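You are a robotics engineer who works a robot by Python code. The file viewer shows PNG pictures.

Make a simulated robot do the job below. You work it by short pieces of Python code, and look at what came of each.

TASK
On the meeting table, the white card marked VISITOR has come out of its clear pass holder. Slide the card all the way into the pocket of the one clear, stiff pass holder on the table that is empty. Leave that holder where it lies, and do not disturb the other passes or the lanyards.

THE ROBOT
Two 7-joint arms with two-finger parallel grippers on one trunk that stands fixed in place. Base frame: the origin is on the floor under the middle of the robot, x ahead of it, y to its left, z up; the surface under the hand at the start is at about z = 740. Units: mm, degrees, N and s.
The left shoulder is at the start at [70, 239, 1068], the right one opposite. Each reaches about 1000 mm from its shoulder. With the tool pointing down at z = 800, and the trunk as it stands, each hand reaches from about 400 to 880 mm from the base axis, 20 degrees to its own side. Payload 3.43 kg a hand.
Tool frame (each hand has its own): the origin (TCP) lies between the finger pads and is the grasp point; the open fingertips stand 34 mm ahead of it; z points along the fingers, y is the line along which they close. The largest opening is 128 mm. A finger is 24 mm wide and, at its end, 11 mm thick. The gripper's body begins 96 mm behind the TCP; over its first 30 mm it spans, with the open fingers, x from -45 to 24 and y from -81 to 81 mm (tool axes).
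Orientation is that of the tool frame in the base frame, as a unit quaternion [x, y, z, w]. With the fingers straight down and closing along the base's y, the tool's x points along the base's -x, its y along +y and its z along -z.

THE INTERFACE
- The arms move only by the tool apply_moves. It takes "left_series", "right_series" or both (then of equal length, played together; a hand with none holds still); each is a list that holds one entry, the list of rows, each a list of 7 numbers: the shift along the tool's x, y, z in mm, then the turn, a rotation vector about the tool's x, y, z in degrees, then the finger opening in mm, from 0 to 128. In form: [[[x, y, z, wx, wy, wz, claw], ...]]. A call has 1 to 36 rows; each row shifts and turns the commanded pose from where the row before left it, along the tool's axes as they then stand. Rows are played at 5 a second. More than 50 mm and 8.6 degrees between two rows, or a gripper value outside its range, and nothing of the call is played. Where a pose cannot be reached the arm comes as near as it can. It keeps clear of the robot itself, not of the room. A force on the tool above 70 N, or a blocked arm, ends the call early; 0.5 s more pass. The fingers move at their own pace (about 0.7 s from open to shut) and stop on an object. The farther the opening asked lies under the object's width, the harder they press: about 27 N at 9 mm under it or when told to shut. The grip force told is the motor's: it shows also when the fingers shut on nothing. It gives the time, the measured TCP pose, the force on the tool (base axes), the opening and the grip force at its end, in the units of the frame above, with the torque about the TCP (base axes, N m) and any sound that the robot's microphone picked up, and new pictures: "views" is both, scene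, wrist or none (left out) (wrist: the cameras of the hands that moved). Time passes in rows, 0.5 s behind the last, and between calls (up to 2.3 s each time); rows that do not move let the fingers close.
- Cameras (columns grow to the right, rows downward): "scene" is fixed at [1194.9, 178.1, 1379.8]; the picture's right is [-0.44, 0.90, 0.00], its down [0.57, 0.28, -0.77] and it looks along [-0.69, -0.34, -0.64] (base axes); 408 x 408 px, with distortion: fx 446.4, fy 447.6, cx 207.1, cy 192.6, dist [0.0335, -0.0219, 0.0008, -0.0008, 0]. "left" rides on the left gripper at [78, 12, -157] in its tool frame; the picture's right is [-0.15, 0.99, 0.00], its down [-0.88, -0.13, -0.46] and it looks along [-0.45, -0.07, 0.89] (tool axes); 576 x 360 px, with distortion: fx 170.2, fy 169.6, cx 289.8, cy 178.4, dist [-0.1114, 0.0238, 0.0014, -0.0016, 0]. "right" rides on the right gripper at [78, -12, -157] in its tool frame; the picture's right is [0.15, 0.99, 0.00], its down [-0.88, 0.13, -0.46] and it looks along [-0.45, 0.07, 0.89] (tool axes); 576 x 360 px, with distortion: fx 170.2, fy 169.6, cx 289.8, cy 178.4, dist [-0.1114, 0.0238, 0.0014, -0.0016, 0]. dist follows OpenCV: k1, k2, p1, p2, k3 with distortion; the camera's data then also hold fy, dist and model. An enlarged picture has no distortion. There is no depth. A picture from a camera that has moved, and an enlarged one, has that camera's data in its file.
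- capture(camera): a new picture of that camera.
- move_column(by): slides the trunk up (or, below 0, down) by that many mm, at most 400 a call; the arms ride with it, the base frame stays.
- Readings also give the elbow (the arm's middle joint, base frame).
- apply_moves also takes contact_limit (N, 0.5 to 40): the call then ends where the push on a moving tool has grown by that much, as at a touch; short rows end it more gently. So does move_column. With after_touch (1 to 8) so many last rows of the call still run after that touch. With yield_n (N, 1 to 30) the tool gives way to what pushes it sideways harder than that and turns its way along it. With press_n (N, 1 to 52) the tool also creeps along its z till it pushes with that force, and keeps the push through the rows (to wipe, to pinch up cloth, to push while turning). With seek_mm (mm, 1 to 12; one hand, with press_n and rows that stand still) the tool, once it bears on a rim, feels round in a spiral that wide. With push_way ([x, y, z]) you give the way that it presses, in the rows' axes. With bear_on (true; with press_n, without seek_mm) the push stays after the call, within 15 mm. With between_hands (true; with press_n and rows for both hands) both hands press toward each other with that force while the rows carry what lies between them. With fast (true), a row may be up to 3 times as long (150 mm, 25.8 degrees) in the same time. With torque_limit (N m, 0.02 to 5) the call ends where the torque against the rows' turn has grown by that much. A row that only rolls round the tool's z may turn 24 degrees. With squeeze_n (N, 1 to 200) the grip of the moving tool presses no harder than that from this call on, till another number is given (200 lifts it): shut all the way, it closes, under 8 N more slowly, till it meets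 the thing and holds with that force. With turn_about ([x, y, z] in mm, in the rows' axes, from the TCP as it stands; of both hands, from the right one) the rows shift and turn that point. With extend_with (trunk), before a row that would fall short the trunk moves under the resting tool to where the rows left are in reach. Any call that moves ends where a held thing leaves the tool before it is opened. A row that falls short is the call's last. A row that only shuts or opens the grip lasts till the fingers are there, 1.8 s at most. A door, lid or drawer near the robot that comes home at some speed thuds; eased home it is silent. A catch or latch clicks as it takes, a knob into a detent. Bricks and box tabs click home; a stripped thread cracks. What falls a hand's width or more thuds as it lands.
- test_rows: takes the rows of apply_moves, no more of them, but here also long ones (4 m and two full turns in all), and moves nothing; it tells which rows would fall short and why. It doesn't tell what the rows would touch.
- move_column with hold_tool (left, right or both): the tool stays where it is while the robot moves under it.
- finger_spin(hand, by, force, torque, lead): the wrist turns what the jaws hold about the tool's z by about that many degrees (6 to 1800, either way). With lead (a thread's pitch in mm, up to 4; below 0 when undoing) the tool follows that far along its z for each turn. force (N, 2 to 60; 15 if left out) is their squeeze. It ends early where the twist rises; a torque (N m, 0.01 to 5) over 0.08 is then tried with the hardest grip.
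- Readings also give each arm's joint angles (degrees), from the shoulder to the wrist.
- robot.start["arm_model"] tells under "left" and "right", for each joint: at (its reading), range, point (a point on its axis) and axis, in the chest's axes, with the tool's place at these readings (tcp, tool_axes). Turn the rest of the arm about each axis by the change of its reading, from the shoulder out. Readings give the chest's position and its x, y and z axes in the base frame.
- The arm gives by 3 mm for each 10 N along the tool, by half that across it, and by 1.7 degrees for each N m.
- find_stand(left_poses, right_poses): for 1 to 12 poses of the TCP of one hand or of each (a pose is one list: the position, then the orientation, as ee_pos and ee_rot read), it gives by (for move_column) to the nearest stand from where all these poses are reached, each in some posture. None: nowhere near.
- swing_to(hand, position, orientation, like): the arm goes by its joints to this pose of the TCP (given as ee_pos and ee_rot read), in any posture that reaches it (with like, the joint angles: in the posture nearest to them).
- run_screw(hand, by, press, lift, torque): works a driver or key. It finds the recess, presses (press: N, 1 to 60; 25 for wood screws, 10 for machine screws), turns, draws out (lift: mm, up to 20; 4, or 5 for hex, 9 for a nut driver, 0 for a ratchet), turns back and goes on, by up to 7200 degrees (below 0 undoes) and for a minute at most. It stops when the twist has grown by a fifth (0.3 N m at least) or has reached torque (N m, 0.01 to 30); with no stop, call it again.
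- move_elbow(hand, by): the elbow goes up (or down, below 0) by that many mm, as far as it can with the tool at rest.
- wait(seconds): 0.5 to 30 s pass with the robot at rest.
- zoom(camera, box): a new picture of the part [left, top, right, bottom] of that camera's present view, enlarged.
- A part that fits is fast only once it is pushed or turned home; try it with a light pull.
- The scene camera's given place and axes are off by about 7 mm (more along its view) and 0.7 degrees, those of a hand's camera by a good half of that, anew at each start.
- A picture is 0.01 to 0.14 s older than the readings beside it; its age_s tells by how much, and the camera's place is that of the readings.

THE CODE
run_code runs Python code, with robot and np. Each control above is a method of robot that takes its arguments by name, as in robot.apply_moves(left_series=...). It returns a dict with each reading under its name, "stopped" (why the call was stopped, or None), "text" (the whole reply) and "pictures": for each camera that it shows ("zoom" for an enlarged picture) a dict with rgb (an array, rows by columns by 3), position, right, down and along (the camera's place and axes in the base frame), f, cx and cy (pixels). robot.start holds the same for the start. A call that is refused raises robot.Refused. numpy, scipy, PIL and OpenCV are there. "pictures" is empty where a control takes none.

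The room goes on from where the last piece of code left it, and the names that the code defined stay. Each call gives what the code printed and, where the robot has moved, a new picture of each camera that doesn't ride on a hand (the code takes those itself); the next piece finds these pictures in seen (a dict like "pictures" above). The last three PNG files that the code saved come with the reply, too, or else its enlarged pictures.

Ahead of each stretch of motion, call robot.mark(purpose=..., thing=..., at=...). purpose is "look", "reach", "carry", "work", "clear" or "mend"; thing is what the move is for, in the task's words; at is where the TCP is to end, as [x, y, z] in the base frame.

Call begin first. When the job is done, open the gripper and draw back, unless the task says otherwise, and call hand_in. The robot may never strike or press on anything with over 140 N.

Request:
begin()

```text
The code runs in /workdir/runs/start0.
time_s: 0.0
left_ee_pos: [645.8, 139.8, 1039.9]
left_ee_rot: [-0.001, 1.0, 0.002, -0.001]
left_ft_force: [-0.5, 0.3, 0.3]
left_ft_torque: [-0.01, 0.02, 0.04]
left_gripper_width: 128.0
left_gripper_force: 0.1
left_joint angles: [97.5, 24.7, -68.2, 83.7, 94.3, -115.3, 61.3]
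left_elbow: [466.4, 390.3, 1132.1]
right_ee_pos: [605.8, -395.5, 1025.2]
right_ee_rot: [0.0, 1.0, 0.001, 0.0]
right_ft_force: [0.2, -0.6, 0.5]
right_ft_torque: [0.03, -0.01, -0.02]
right_gripper_width: 128.0
right_gripper_force: 0.1
right_joint angles: [97.7, 53.3, -70.5, 91.3, -84.5, 115.3, -140.0]
right_elbow: [349.3, -566.5, 1114.9]
trunk travel left (down, up): [-548.0, 392.0]
chest position: [4.5, -1.1, 1067.3]
chest axes: [[1.0, 0.0, -0.0045], [0.0, 1.0, 0.001], [0.0045, -0.001, 1.0]]
at 0 s; pictures: scene
```

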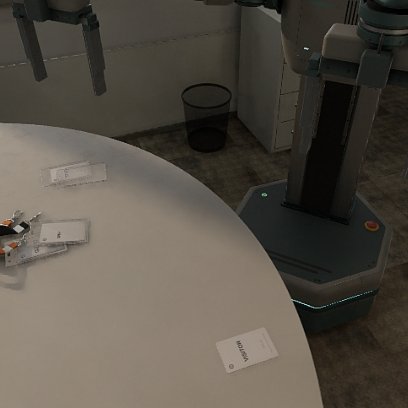

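```python
from PIL import Image
import cv2, json
print(robot.start.keys())
def save(p,name,scale=1):
    im=Image.fromarray(p['rgb'])
    if scale!=1: im=im.resize((int(im.width*scale),int(im.height*scale)),Image.LANCZOS)
    im.save(name)
def info(p): return {k:(np.round(v,4).tolist() if k!='rgb' and not isinstance(v,(str,dict)) else (v.shape if k=='rgb' else v)) for k,v in p.items()}
L0=robot.capture(camera='left')['pictures']['left']
R0=robot.capture(camera='right')['pictures']['right']
print(info(L0),info(R0))
Z0=robot.zoom(camera='scene',box=[0,140,140,280])['pictures']['zoom']
print(info(Z0))
save(L0,'l.png',2);save(R0,'r.png',2);save(Z0,'z.png')
```

```text
dict_keys(['stopped', 'text', 'time_s', 'left_ee_pos', 'left_ee_rot', 'left_ft_force', 'left_ft_torque', 'left_gripper_width', 'left_gripper_force', 'left_joint angles', 'left_elbow', 'right_ee_pos', 'right_ee_rot', 'right_ft_force', 'right_ft_torque', 'right_gripper_width', 'right_gripper_force', 'right_joint angles', 'right_elbow', 'trunk travel left (down, up)', 'chest position', 'chest axes', 'pictures', 'arm_model'])
{'position': [569.2, 151.9, 1196.5], 'right': [0.1453, 0.9894, 0.0012], 'down': [0.8814, -0.13, 0.4542], 'along': [0.4495, -0.0649, -0.8909], 'f': 170.2, 'cx': 289.8, 'cy': 178.4, 'fy': 169.6, 'dist': [-0.1114, 0.0238, 0.0014, -0.0016, 0.0], 'model': 'radial', 'age_s': 0.051, 'rgb': (360, 576, 3)} {'position': [527.2, -407.8, 1181.2], 'right': [-0.1453, 0.9894, 0.0022], 'down': [0.8811, 0.1285, 0.455], 'along': [0.4499, 0.0681, -0.8905], 'f': 170.2, 'cx': 289.8, 'cy': 178.4, 'fy': 169.6, 'dist': [-0.1114, 0.0238, 0.0014, -0.0016, 0.0], 'model': 'radial', 'age_s': 0.039, 'rgb': (360, 576, 3)}
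{'position': [1194.9, 178.1, 1379.8], 'right': [-0.4395, 0.8983, 0.0], 'down': [0.5724, 0.28, -0.7707], 'along': [-0.6923, -0.3387, -0.6372], 'f': 1307.3, 'cx': 602.9, 'cy': 153.5, 'age_s': 0.031, 'rgb': (408, 408, 3)}
at 0 s; pictures: l.png, r.png, z.png
```

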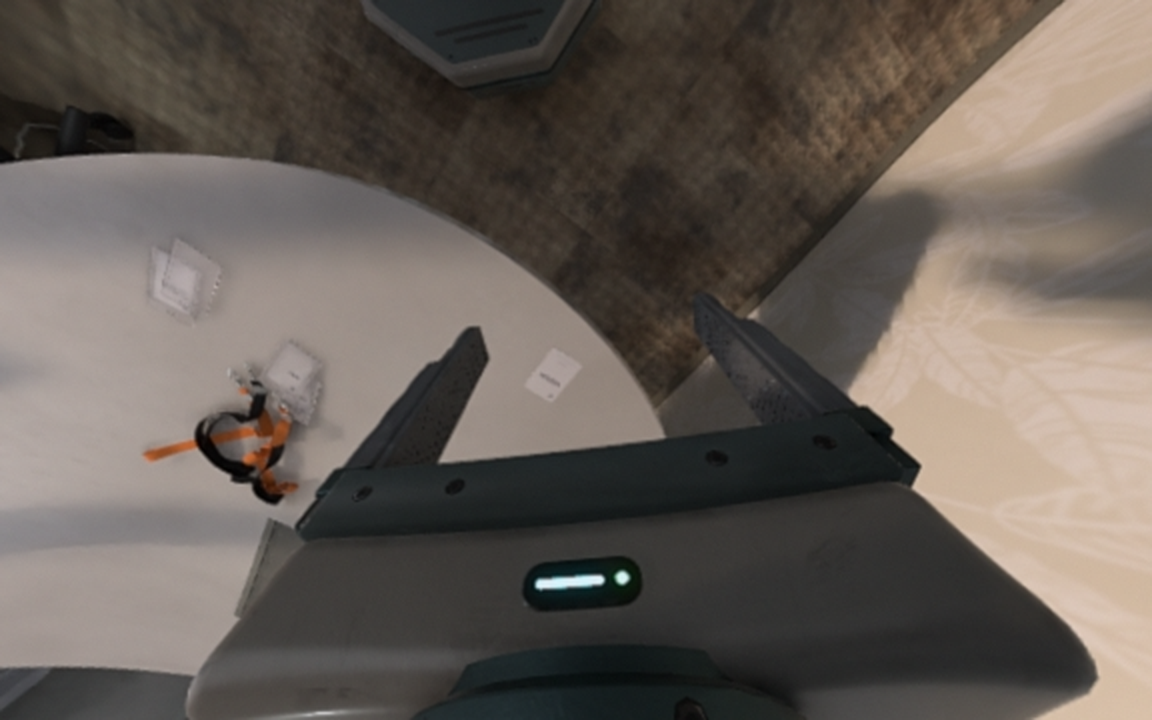

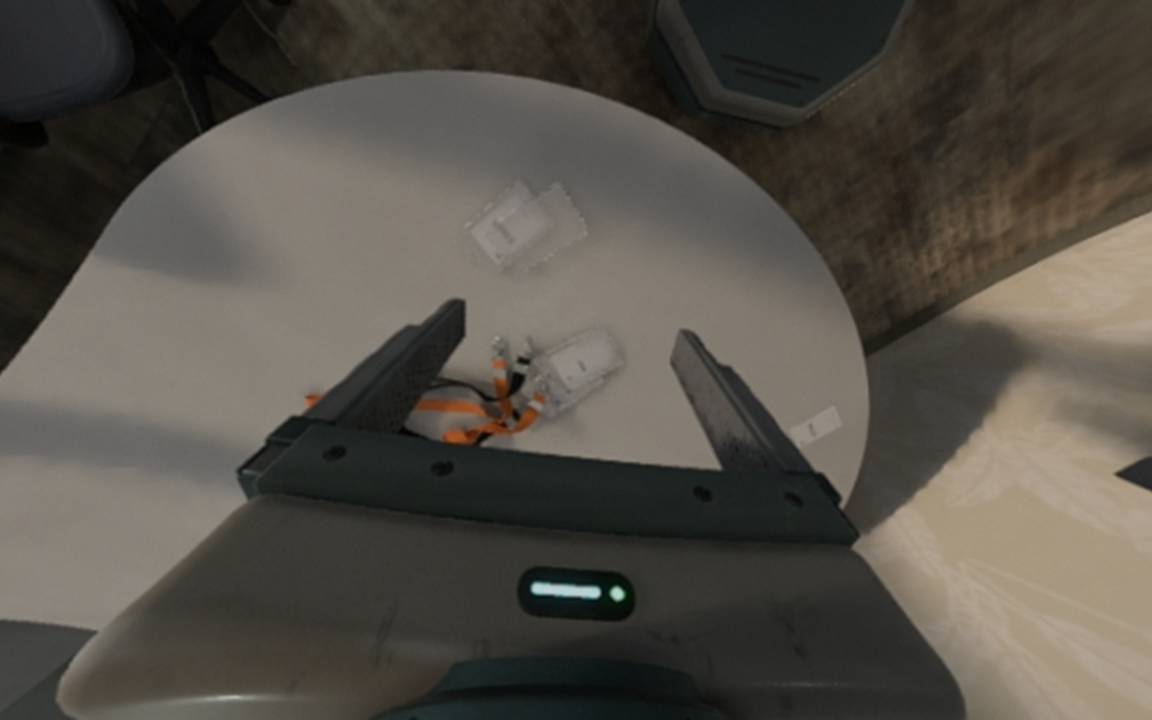

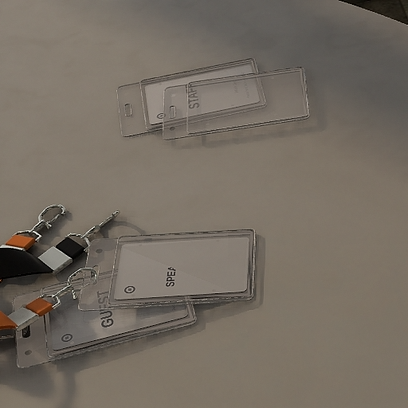

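```python
def zoom(cam,box):
    return robot.zoom(camera=cam,box=[float(b) for b in box])['pictures']['zoom']
Z1=zoom('scene',[38,138,112,212])
Z2=zoom('scene',[208,310,288,390])
Z3=zoom('right',[220,75,310,145])
for z in (Z1,Z2,Z3): print(info(z))
save(Z1,'z1.png',2.5);save(Z2,'z2.png',2.5);save(Z3,'z3.png',2)
```

```text
{'position': [1194.9, 178.1, 1379.8], 'right': [-0.4395, 0.8983, 0.0], 'down': [0.5724, 0.28, -0.7707], 'along': [-0.6923, -0.3387, -0.6372], 'f': 2473.2, 'cx': 932.8, 'cy': 301.0, 'age_s': 0.031, 'rgb': (408, 408, 3)}
{'position': [1194.9, 178.1, 1379.8], 'right': [-0.4395, 0.8983, 0.0], 'down': [0.5724, 0.28, -0.7707], 'along': [-0.6923, -0.3387, -0.6372], 'f': 2283.3, 'cx': -4.8, 'cy': -594.7, 'age_s': 0.031, 'rgb': (408, 408, 3)}
{'position': [527.2, -407.8, 1181.2], 'right': [-0.1453, 0.9894, 0.0022], 'down': [0.8811, 0.1285, 0.455], 'along': [0.4499, 0.0681, -0.8905], 'f': 794.2, 'cx': 411.1, 'cy': 515.6, 'age_s': 0.039, 'rgb': (358, 576, 3)}
at 0 s; pictures: z1.png, z2.png, z3.png
```

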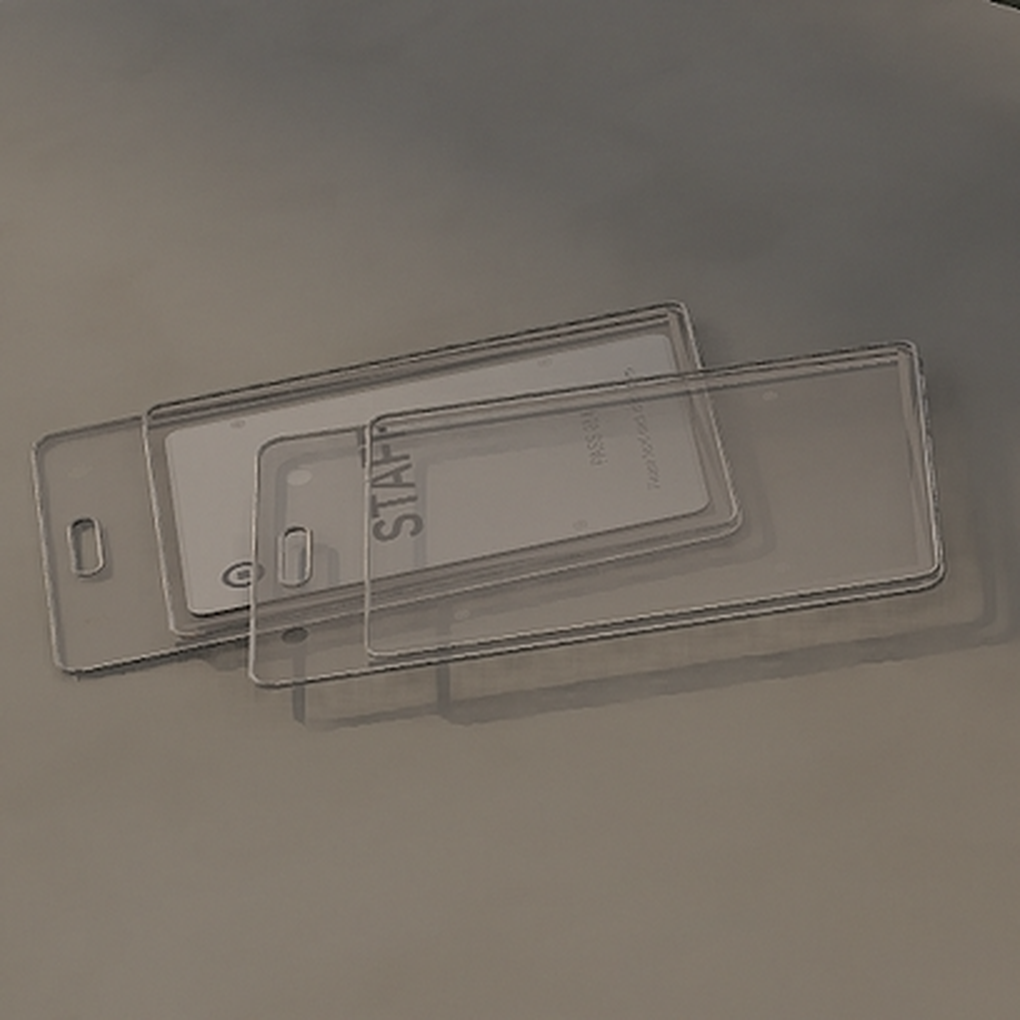

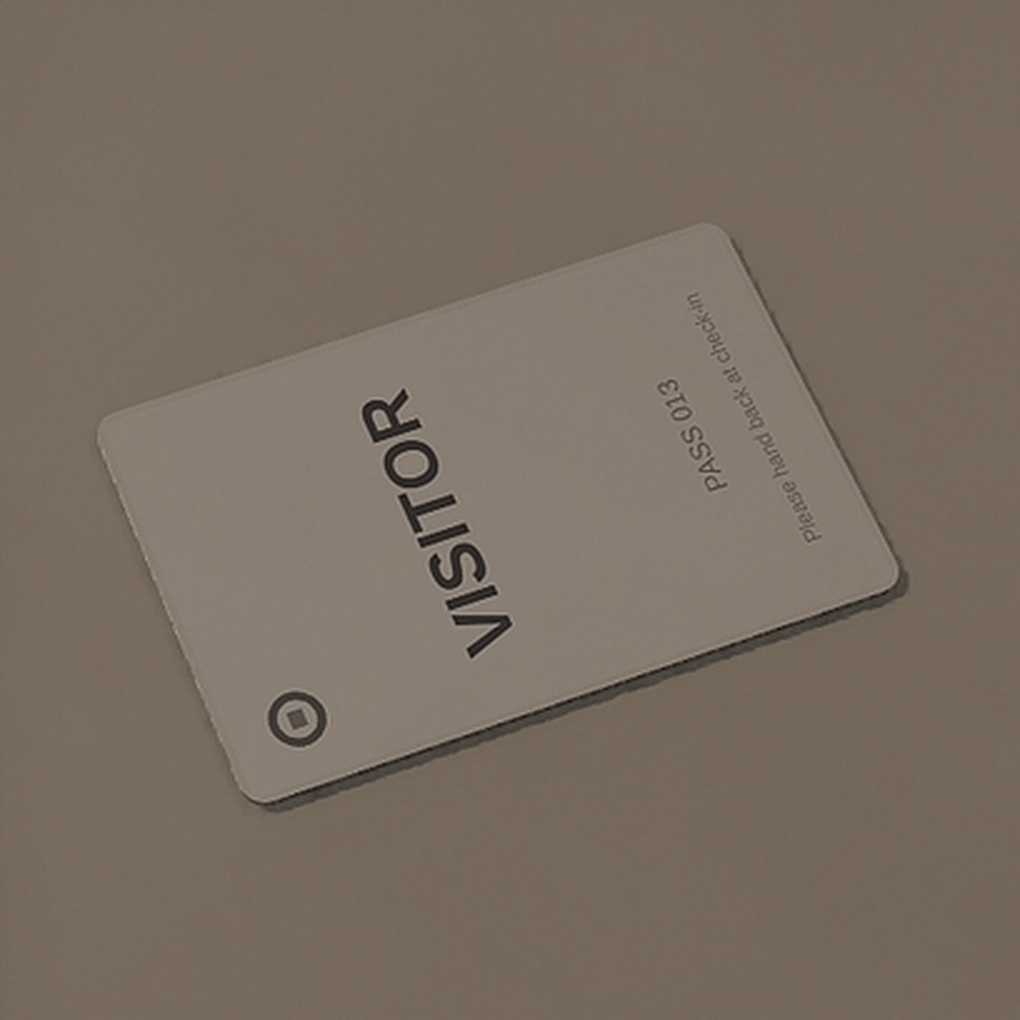

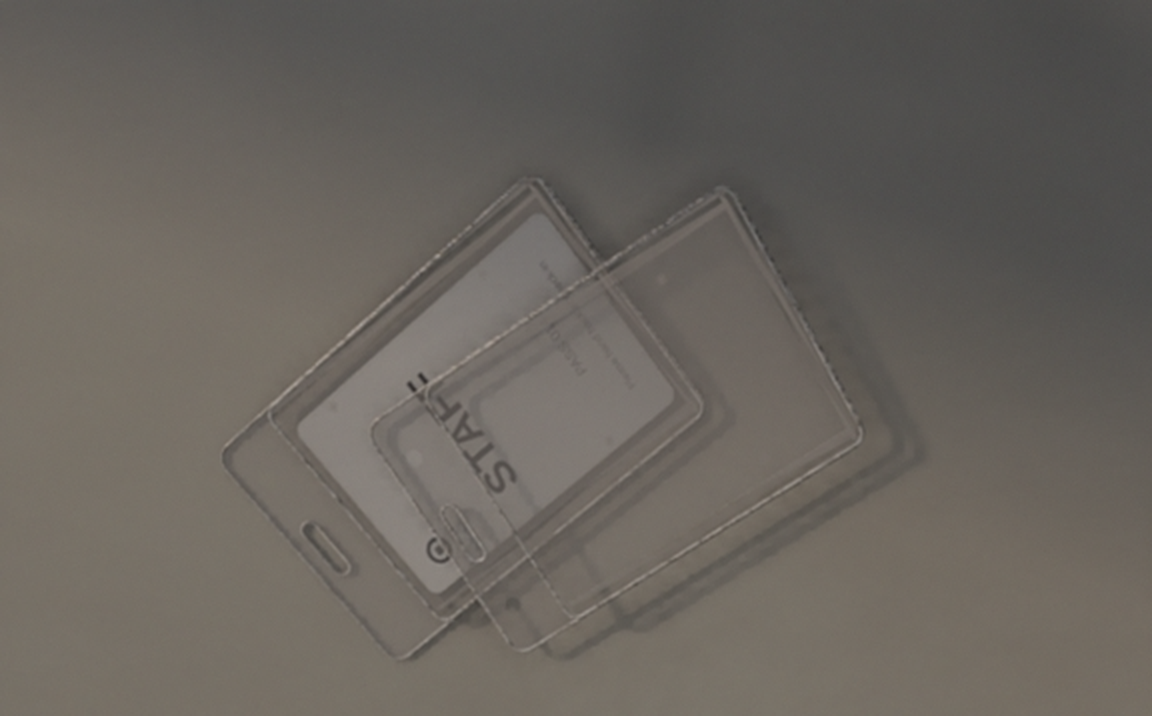

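```python
from scipy.spatial.transform import Rotation as Rot
np.set_printoptions(precision=2,suppress=True,linewidth=150)
def ray(p,u,v,s=1):
    # u,v in saved picture scaled by s
    u=(u+0.5)/s-0.5; v=(v+0.5)/s-0.5
    x=(u-p['cx'])/p['f']; y=(v-p['cy'])/p.get('fy',p['f'])
    if 'dist' in p:
        K=np.array([[p['f'],0,p['cx']],[0,p['fy'],p['cy']],[0,0,1]])
        x,y=cv2.undistortPoints(np.array([[[u,v]]],float),K,np.array(p['dist']))[0,0]
    d=x*np.array(p['right'])+y*np.array(p['down'])+np.array(p['along'])
    return np.array(p['position'],float),d/np.linalg.norm(d)
def onz(p,u,v,z,s=1):
    o,d=ray(p,u,v,s); return o+d*(z-o[2])/d[2]
def tri(*rays):
    A=np.zeros((3,3));b=np.zeros(3)
    for o,d in rays:
        M=np.eye(3)-np.outer(d,d);A+=M;b+=M@o
    X=np.linalg.solve(A,b)
    return X,[round(float(np.linalg.norm(np.cross(X-o,d))),2) for o,d in rays]
def proj(p,X,s=1):
    X=np.array(X,float)-np.array(p['position'])
    x=X@np.array(p['right'])/(X@np.array(p['along'])); y=X@np.array(p['down'])/(X@np.array(p['along']))
    if 'dist' in p:
        k1,k2,p1,p2,k3=p['dist'];r2=x*x+y*y;f=1+k1*r2+k2*r2*r2
        x,y=x*f+2*p1*x*y+p2*(r2+2*x*x),y*f+p1*(r2+2*y*y)+2*p2*x*y
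    return np.array([(x*p['f']+p['cx']+.5)*s-.5,(y*p.get('fy',p['f'])+p['cy']+.5)*s-.5])
cc=[onz(Z2,u,v,741,2.5) for u,v in [(89,417),(722,216),(908,585),(247,809)]]
print(np.array(cc),[np.linalg.norm(cc[i]-cc[i-1]) for i in range(4)])
hh=[onz(Z1,u,v,748,2.5) for u,v in [(255,440),(916,340),(945,585),(249,687),(367,417),(367,657)]]
print(np.array(hh),[np.linalg.norm(hh[i]-hh[(i+1)%4]) for i in range(4)])
h2=[onz(Z3,u,v,748,2) for u,v in [(367,423),(727,182),(867,438),(518,657),(422,387),(571,620)]]
print(np.array(h2),[np.linalg.norm(h2[i]-h2[(i+1)%4]) for i in range(4)])
print(tri(ray(Z1,243,576,2.5),ray(Z3,437,550,2)))
Z4=zoom('left',[246,162,306,212]);save(Z4,'z4.png',2)
Z5=zoom('left',[60,110,125,170]);save(Z5,'z5.png',2)
Z6=zoom('scene',[48,162,78,192]);save(Z6,'z6.png',2.5)
```

```text
[[831.11  14.08 741.  ]
 [768.97  75.08 741.  ]
 [807.92 113.68 741.  ]
 [869.75  52.99 741.  ]] [np.float64(54.83302861203573), np.float64(87.07975651791337), np.float64(54.83873029942207), np.float64(86.64617636694747)]
[[ 589.03 -513.48  748.  ]
 [ 515.46 -429.49  748.  ]
 [ 570.27 -383.69  748.  ]
 [ 642.08 -469.27  748.  ]
 [ 575.4  -500.65  748.  ]
 [ 627.49 -457.19  748.  ]] [np.float64(111.65256581428153), np.float64(71.43227889028265), np.float64(111.71813053986347), np.float64(69.06583434658705)]
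[[ 589.79 -515.54  748.  ]
 [ 522.36 -430.82  748.  ]
 [ 574.8  -388.33  748.  ]
 [ 644.34 -473.76  748.  ]
 [ 579.12 -501.89  748.  ]
 [ 632.22 -460.19  748.  ]] [np.float64(108.28145450911477), np.float64(67.49068588577413), np.float64(110.15855128846333), np.float64(68.7080240299671)]
(array([ 617.96, -495.21,  745.4 ]), [2.43, 2.43])
at 0 s; pictures: z4.png, z5.png, z6.png
```

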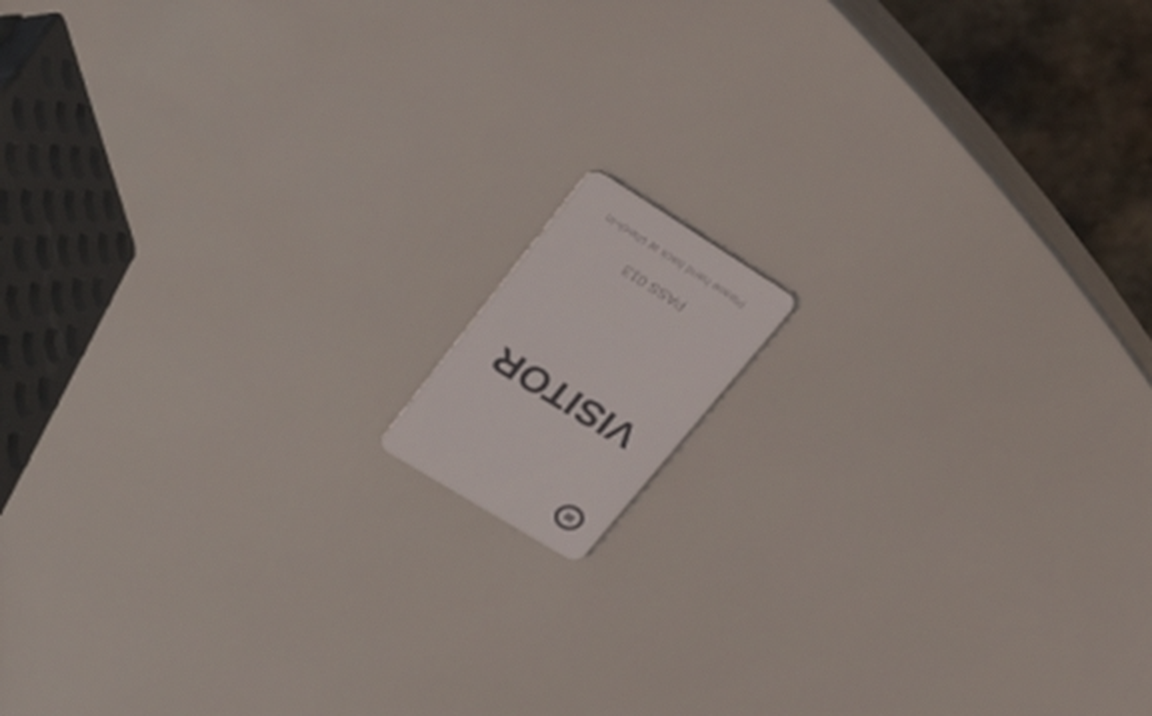

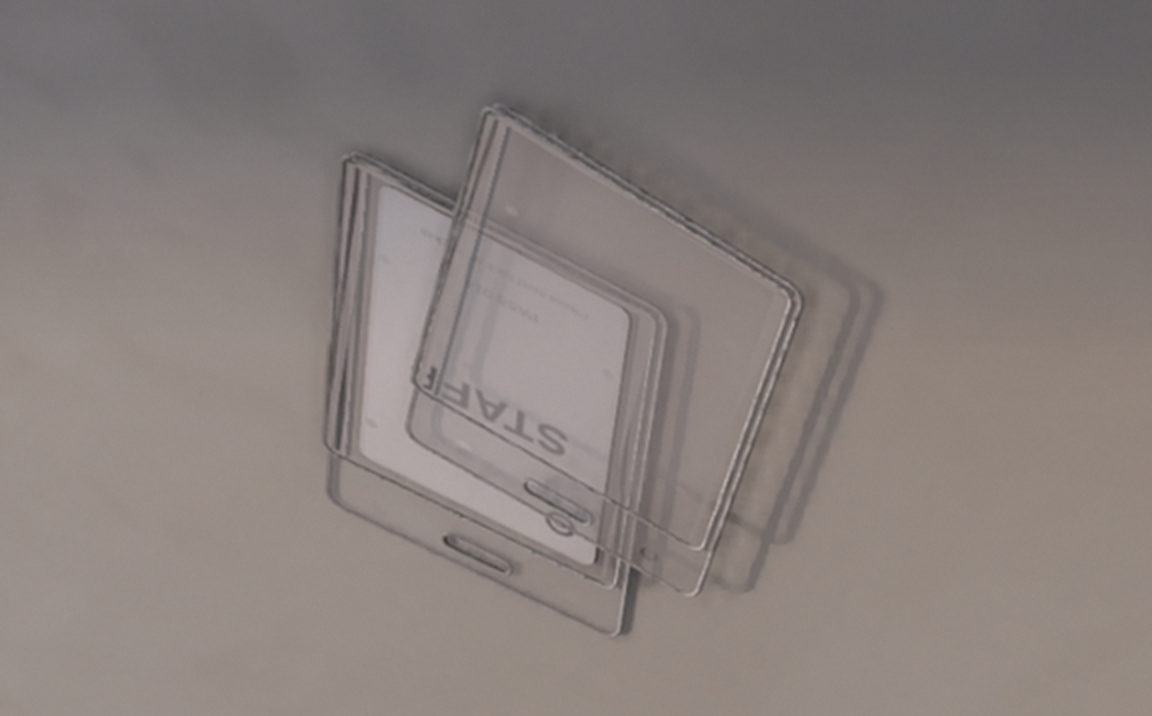

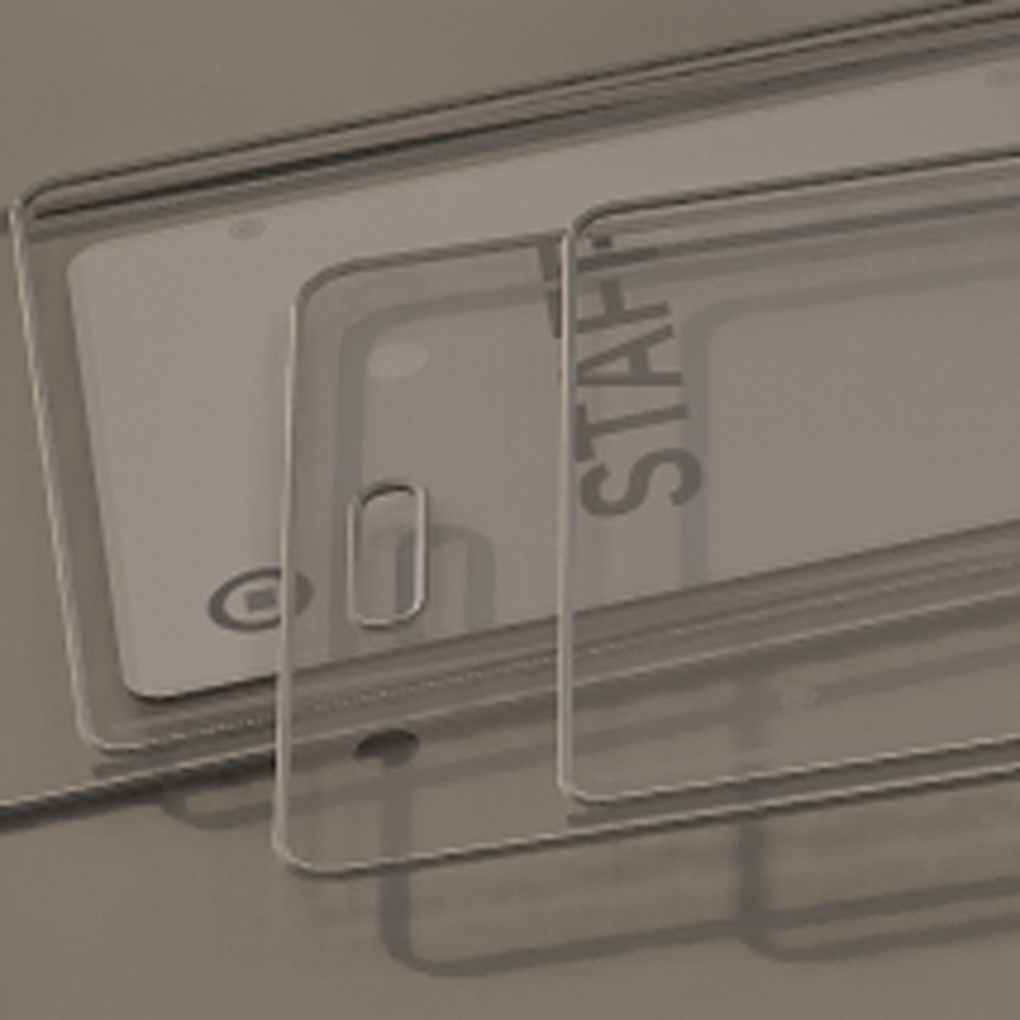

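```python
Z7=zoom('scene',[26,200,94,268]);save(Z7,'z7.png',2.5)
Z8=zoom('right',[250,158,320,214]);save(Z8,'z8.png',2)
Z9=zoom('scene',[78,155,112,189]);save(Z9,'z9.png',2.5)
c2=[onz(Z4,u,v,741,2) for u,v in [(592,166),(800,296),(580,563),(378,445)]]
print(np.array(c2),[np.linalg.norm(c2[i]-c2[i-1]) for i in range(4)])
print(tri(ray(Z2,297,718,2.5),ray(Z4,569,517,2)))
print(tri(ray(Z1,243,576,2.5),ray(Z3,437,550,2),ray(Z5,559,524,2)))
print(robot.start['arm_model'])
```

```text
[[777.42  83.41 741.  ]
 [814.37 122.09 741.  ]
 [875.57  62.76 741.  ]
 [837.93  24.14 741.  ]] [np.float64(84.69997625898507), np.float64(53.49156701506899), np.float64(85.23894216562556), np.float64(53.92347687814442)]
(array([859.93,  59.18, 746.42]), [4.37, 4.37])
(array([ 619.54, -494.57,  738.72]), [6.27, 4.11, 7.63])
{'left': {'at': [97.48, 24.68, -68.24, 83.69, 94.34, -115.28, 61.32], 'range': [[-66.0, 170.0], [-23.0, 147.0], [-147.0, 147.0], [2.0, 144.0], [-164.0, 164.0], [-115.0, 115.0], [-172.0, 172.0]], 'point': [[65.2, 164.3, 0.5], [65.2, 240.5, 0.4], [180.9, 294.1, 16.1], [461.8, 391.8, 66.4], [536.3, 323.0, 115.3], [635.0, 141.6, 214.0], [635.5, 141.6, 159.0]], 'axis': [[0.0, -1.0, 0.001], [-0.1347, 0.0009, 0.9909], [-0.9004, -0.4176, -0.122], [0.2784, -0.3377, -0.8991], [-0.4313, 0.7925, -0.4312], [-0.8768, -0.4808, -0.0067], [-0.008, 0.0007, 1.0]], 'slides': [False, False, False, False, False, False, False], 'tcp': [636.9, 141.5, -22.0], 'tool_axes': [[-1.0, -0.001, -0.008], [-0.001, 1.0, -0.0007], [0.008, -0.0007, -1.0]]}, 'right': {'at': [97.67, 53.32, -70.5, 91.27, -84.52, 115.27, -140.05], 'range': [[-66.0, 170.0], [-23.0, 147.0], [-147.0, 147.0], [2.0, 144.0], [-164.0, 164.0], [-115.0, 115.0], [-172.0, 172.0]], 'point': [[65.2, -162.3, 0.8], [65.2, -238.4, 0.9], [141.2, -341.5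, 11.6], [341.6, -563.5, 50.7], [435.7, -526.7, 100.3], [593.4, -393.7, 199.3], [593.9, -393.7, 144.3]], 'axis': [[0.0, -1.0, 0.001], [0.1379, -0.0009, -0.9904], [0.5917, -0.8019, 0.0832], [-0.3952, -0.1986, 0.8969], [0.6893, 0.5812, 0.4324], [-0.6421, 0.7666, -0.0067], [0.009, -0.0011, -1.0]], 'slides': [False, False, False, False, False, False, False], 'tcp': [595.6, -393.9, -36.7], 'tool_axes': [[-1.0, 0.0, -0.009], [0.0, 1.0, -0.0011], [0.009, -0.0011, -1.0]]}}
at 0 s; pictures: z7.png, z8.png, z9.png
```

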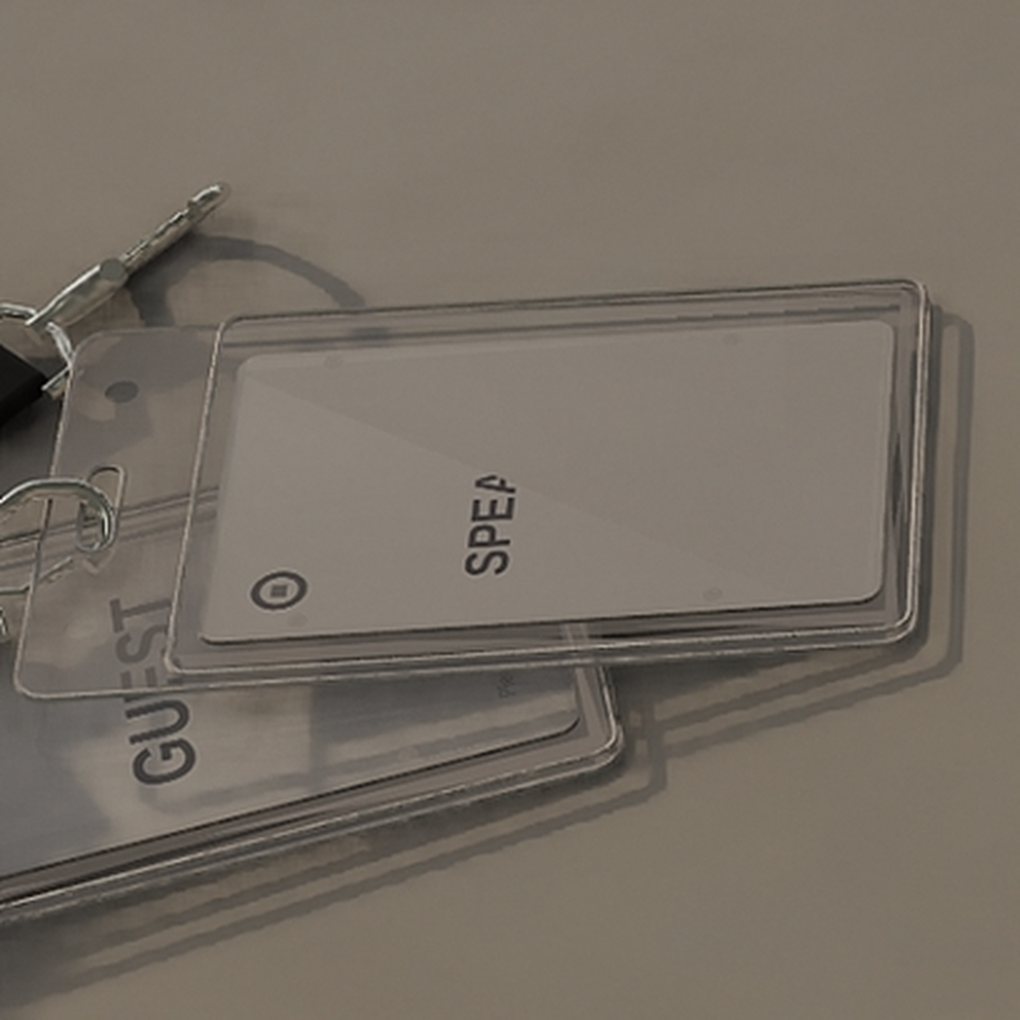

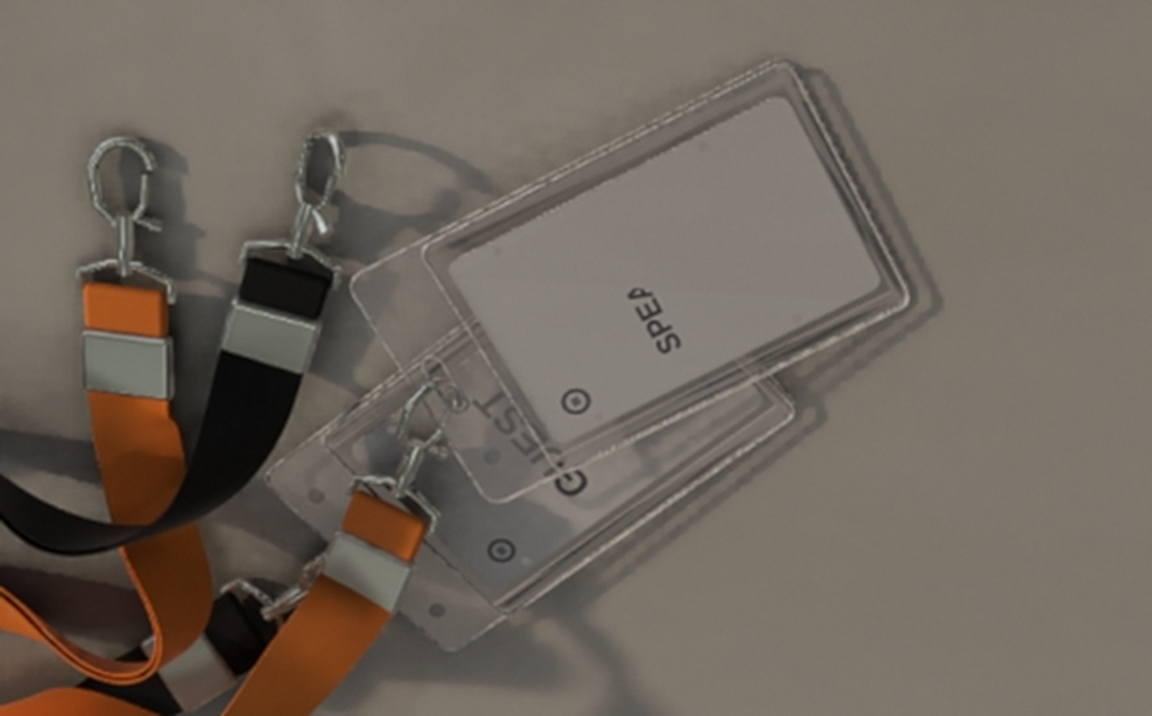

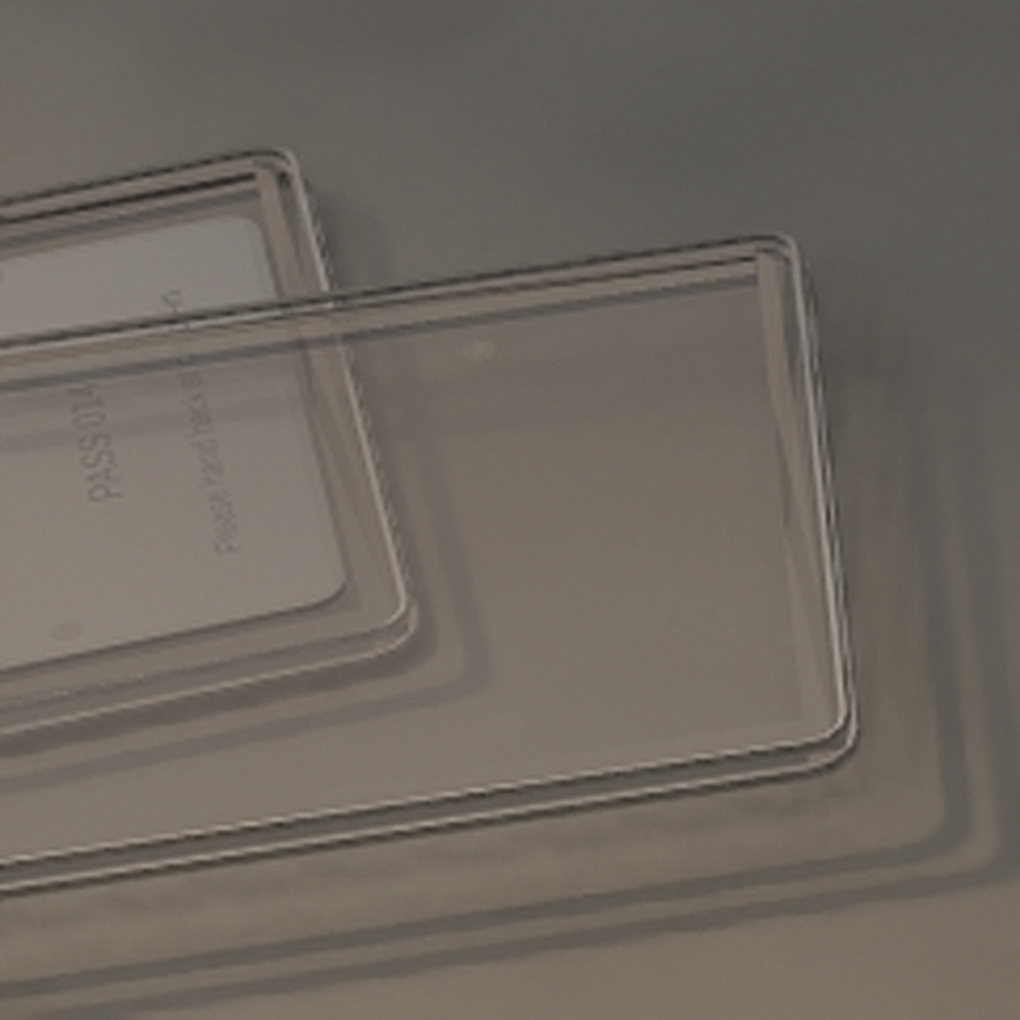

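```python
Za=zoom('scene',[10,20,110,120]);save(Za,'za.png',2.5)
Zb=zoom('right',[190,135,260,205]);save(Zb,'zb.png',2)
Zc=zoom('scene',[75,55,120,100])
im=np.clip((Zc['rgb']/255.)**0.6*300,0,255).astype(np.uint8);Image.fromarray(im).resize((1020,1020),Image.LANCZOS).save('zc.png')
def Rtool(az,lean=0,side=0):
    # tool x horizontal at azimuth az, z down; lean>0: fingers point toward tool +x (about tool y); side: about tool x
    a=np.radians(az);x=np.array([np.cos(a),np.sin(a),0]);z=np.array([0,0,-1.]);y=np.cross(z,x)
    return Rot.from_matrix(np.c_[x,y,z])*Rot.from_euler('y',lean,degrees=True)*Rot.from_euler('x',side,degrees=True)
def pose(tip,R): return list(np.array(tip)-R.apply([0,0,34]))+list(R.as_quat())
for hand in ('left','right'):
  for az,ln in [(135.7,0),(135.7,-10),(135.7,-20),(135.7,-35),(135.7,-45),(-44.3,0),(-44.3,10),(-44.3,30)]:
    try:
        r=robot.find_stand(**{hand+'_poses':[pose([846,53,740],Rtool(az,ln))]})
        print(hand,az,ln,r['text'])
    except Exception as e: print(hand,az,ln,e)
```

```text
left 135.7 0 by: None
left 135.7 -10 by: None
left 135.7 -20 by: 0.0
left 135.7 -35 by: -100.0
left 135.7 -45 by: -100.0
left -44.3 0 by: None
left -44.3 10 by: None
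left -44.3 30 by: 0.0
right 135.7 0 by: None
right 135.7 -10 by: None
right 135.7 -20 by: None
right 135.7 -35 by: None
right 135.7 -45 by: None
right -44.3 0 by: None
right -44.3 10 by: None
right -44.3 30 by: None
at 0 s; pictures: scene, za.png, zb.png, zc.png
```

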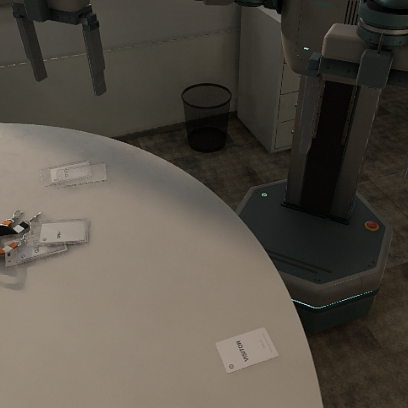

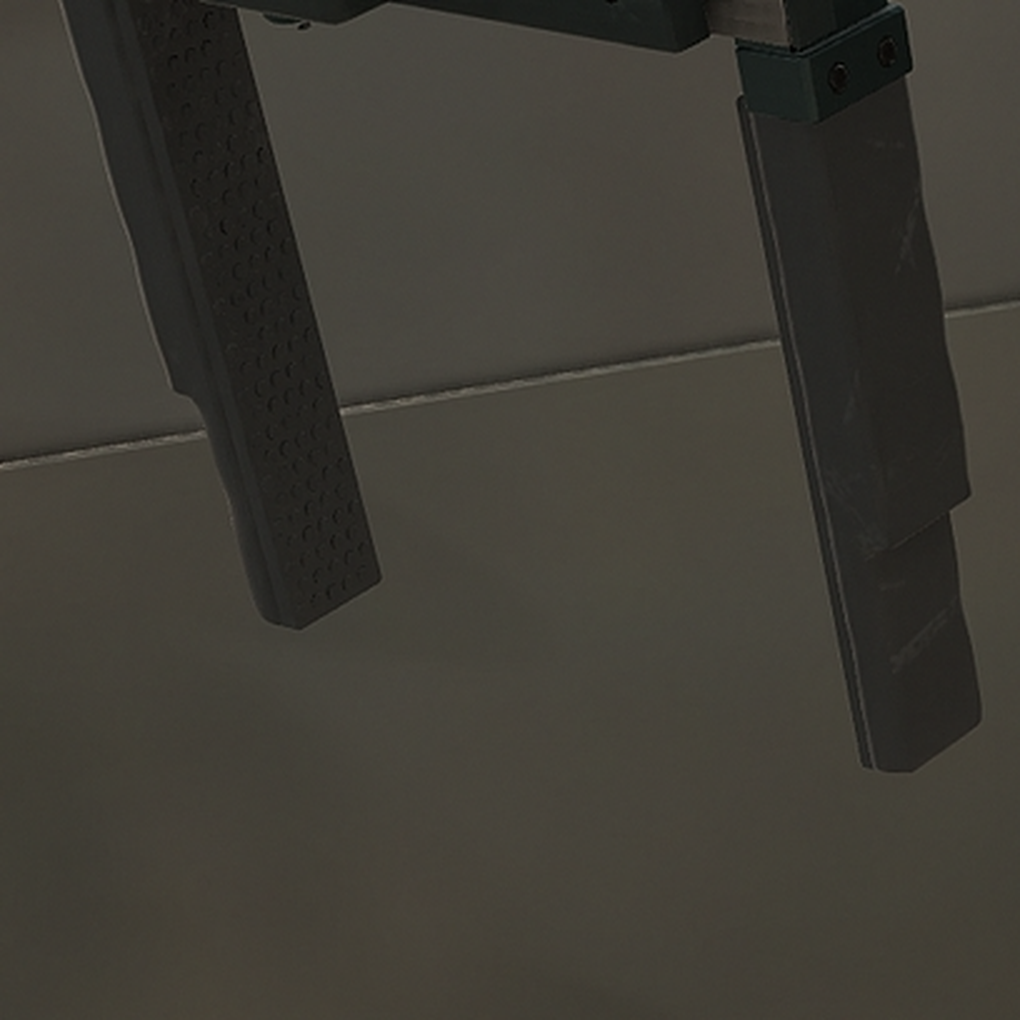

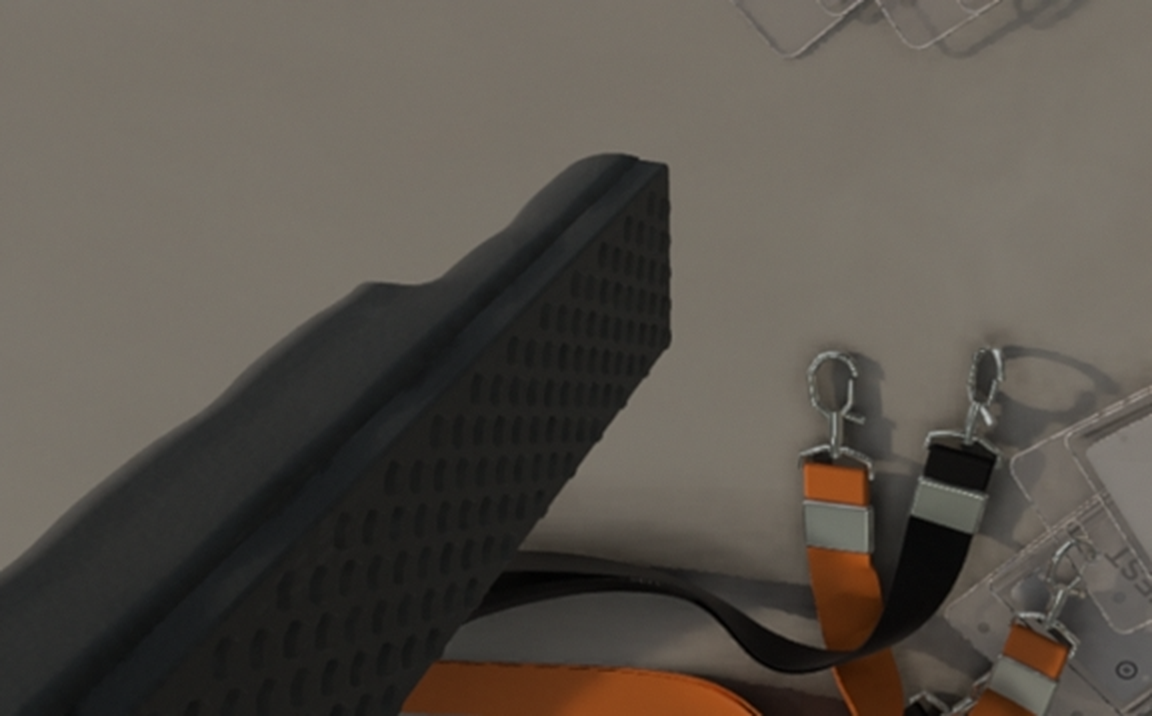

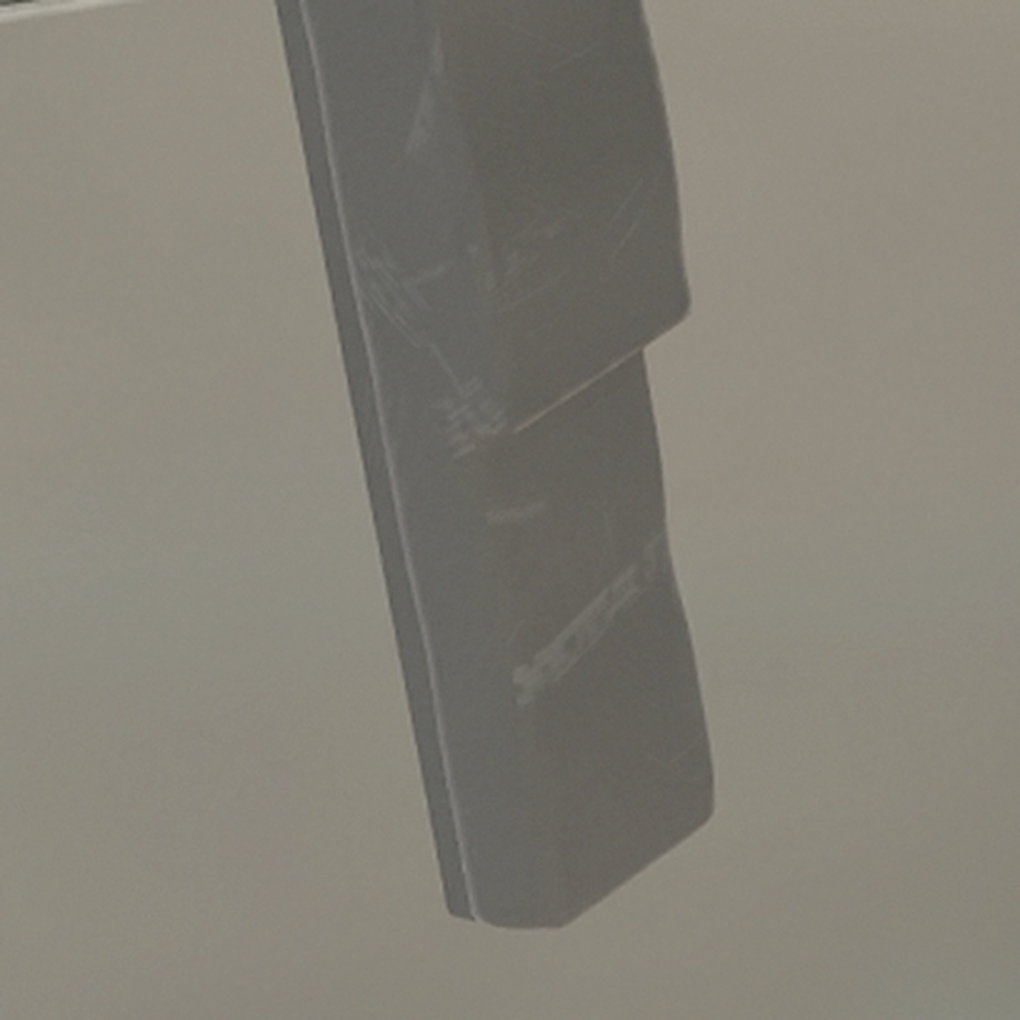

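```python
def topdown(p,x0,x1,y0,y1,z,res=1.0):
    # picture: columns = +y, rows = +x
    ys=np.arange(y0,y1,res);xs=np.arange(x0,x1,res)
    Y,X=np.meshgrid(ys,xs);P=np.stack([X,Y,np.full_like(X,z)],-1).reshape(-1,3)
    uv=proj(p,P).T.reshape(len(xs),len(ys),2).astype(np.float32)
    return cv2.remap(p['rgb'],uv[...,0],uv[...,1],cv2.INTER_CUBIC)
S0=seen['scene']
td=topdown(S0,300.,1000.,-750.,300.,740.)
td=np.clip(td*1.6,0,255).astype(np.uint8)
for x in range(300,1000,100):
    cv2.line(td,(0,x-300),(1050,x-300),(0,255,0),1);cv2.putText(td,str(x),(0,x-300+12),0,0.45,(255,255,0))
for y in range(-700,300,100):
    cv2.line(td,(y+750,0),(y+750,700),(0,255,0),1);cv2.putText(td,str(y),(y+750,12),0,0.45,(255,255,0))
Image.fromarray(td).save('td.png')
AM=robot.start['arm_model'];CH=np.array(robot.start['chest position']);CA=np.array(robot.start['chest axes']).T
def fk(hand,q,dz=0):
    m=AM[hand];R=np.eye(3);t=np.zeros(3);pts=[]
    for i in range(7):
        a=np.array(m['axis'][i]);a=a/np.linalg.norm(a);p=np.array(m['point'][i])
        pts.append(R@p+t)
        Ri=Rot.from_rotvec(a*np.radians(q[i]-m['at'][i])).as_matrix()
        t=t+R@(p-Ri@p);R=R@Ri
    P=R@np.array(m['tcp'])+t;Rt=R@np.array(m['tool_axes']).T
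    c=CH+[0,0,dz]
    return CA@P+c,Rot.from_matrix(CA@Rt),[CA@p+c for p in pts]
from scipy.optimize import least_squares
def ik(hand,P,R,q0,dz=0):
    rg=np.array(AM[hand]['range']);q0=np.clip(q0,rg[:,0]+.1,rg[:,1]-.1)
    def f(q):
        p,r,_=fk(hand,q,dz);return np.r_[p-P,np.degrees((r*R.inv()).as_rotvec())*5,(q-q0)*0.02]
    s=least_squares(f,q0,bounds=(rg[:,0],rg[:,1]));return s.x,np.linalg.norm(s.fun[:6])
def tcp(tip,R): return np.array(tip,float)-R.apply([0,0,34])
for h in ('left','right'): print(fk(h,AM[h]['at'])[0])
q=np.array(AM['left']['at'])
for tip,az,ln in [([806,93,740],135.7,0),([815,84,740],135.7,0),([826,73,740],135.7,-10),([680,-110,740],135,0),([560,0,850],135,-20),([545,-405,745],129,-30),([545,-405,745],129,-40)]:
    R=Rtool(az,ln);q,e=ik('left',tcp(tip,R),R,q);print('L',tip,az,ln,q,round(e,1),fk('left',q)[2][3],robot.find_stand(left_poses=[pose(tip,R)])['text'])
q=np.array(AM['right']['at'])
for tip,az,ln in [([700,-130,740],160,0),([700,-130,740],135,0),([660,-550,750],129,0),([615,-490,748],129,-3)]:
    R=Rtool(az,ln);q,e=ik('right',tcp(tip,R),R,q);print('R',tip,az,ln,q,round(e,1),fk('right',q)[2][3],robot.find_stand(right_poses=[pose(tip,R)])['text'])
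```

```text
[ 641.3   140.42 1042.58]
[ 599.93 -394.96 1027.53]
L [806, 93, 740] 135.7 0 [ 83.52   3.03 -82.09  32.69  80.15 -88.6  -14.96] 0.0 [ 496.92  229.66 1023.72] by: None
L [815, 84, 740] 135.7 0 [ 84.2   -2.11 -82.01  22.1   80.23 -87.69 -20.29] 0.0 [ 494.83  191.25 1029.07] by: None
L [826, 73, 740] 135.7 -10 [ 81.69   7.86 -79.39  42.39  79.33 -80.39 -10.71] 0.0 [ 494.78  266.11 1011.68] by: None
L [680, -110, 740] 135 0 [ 81.57  -5.04 -83.7   56.69  79.12 -91.2   16.16] 0.0 [ 489.47  169.36 1009.08] by: 0.0
L [560, 0, 850] 135 -20 [ 80.8   24.7  -72.63 117.27  74.33 -91.55  43.93] 0.0 [ 468.29  389.98 1013.01] by: 0.0
L [545, -405, 745] 129 -30 [ 77.07 -23.   -89.97  69.34  56.26 -68.01  45.19] 3.5 [441.54  41.92 982.34] by: -100.0
L [545, -405, 745] 129 -40 [ 74.07 -19.19 -91.75  78.06  43.34 -63.98  53.74] 0.0 [448.1   67.75 958.63] by: -100.0
R [700, -130, 740] 160 0 [  78.46   22.95  -78.65   76.88 -101.91   94.11 -107.56] 0.0 [ 469.73 -377.05  992.57] by: 0.0
R [700, -130, 740] 135 0 [  77.55   22.76  -76.99   76.87 -103.07   95.17  -82.79] 0.0 [ 469.04 -375.91  987.04] by: 0.0
R [660, -550, 750] 129 0 [  76.08   57.09  -73.44   69.24  -98.74   91.8  -118.07] 0.0 [ 323.39 -582.1  1014.37] by: 0.0
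R [615, -490, 748] 129 -3 [  73.61   62.03  -73.76   90.26 -100.54   91.08 -102.04] 0.0 [ 291.59 -603.13 1011.9 ] by: 0.0
at 0 s; pictures: scene, td.png
```

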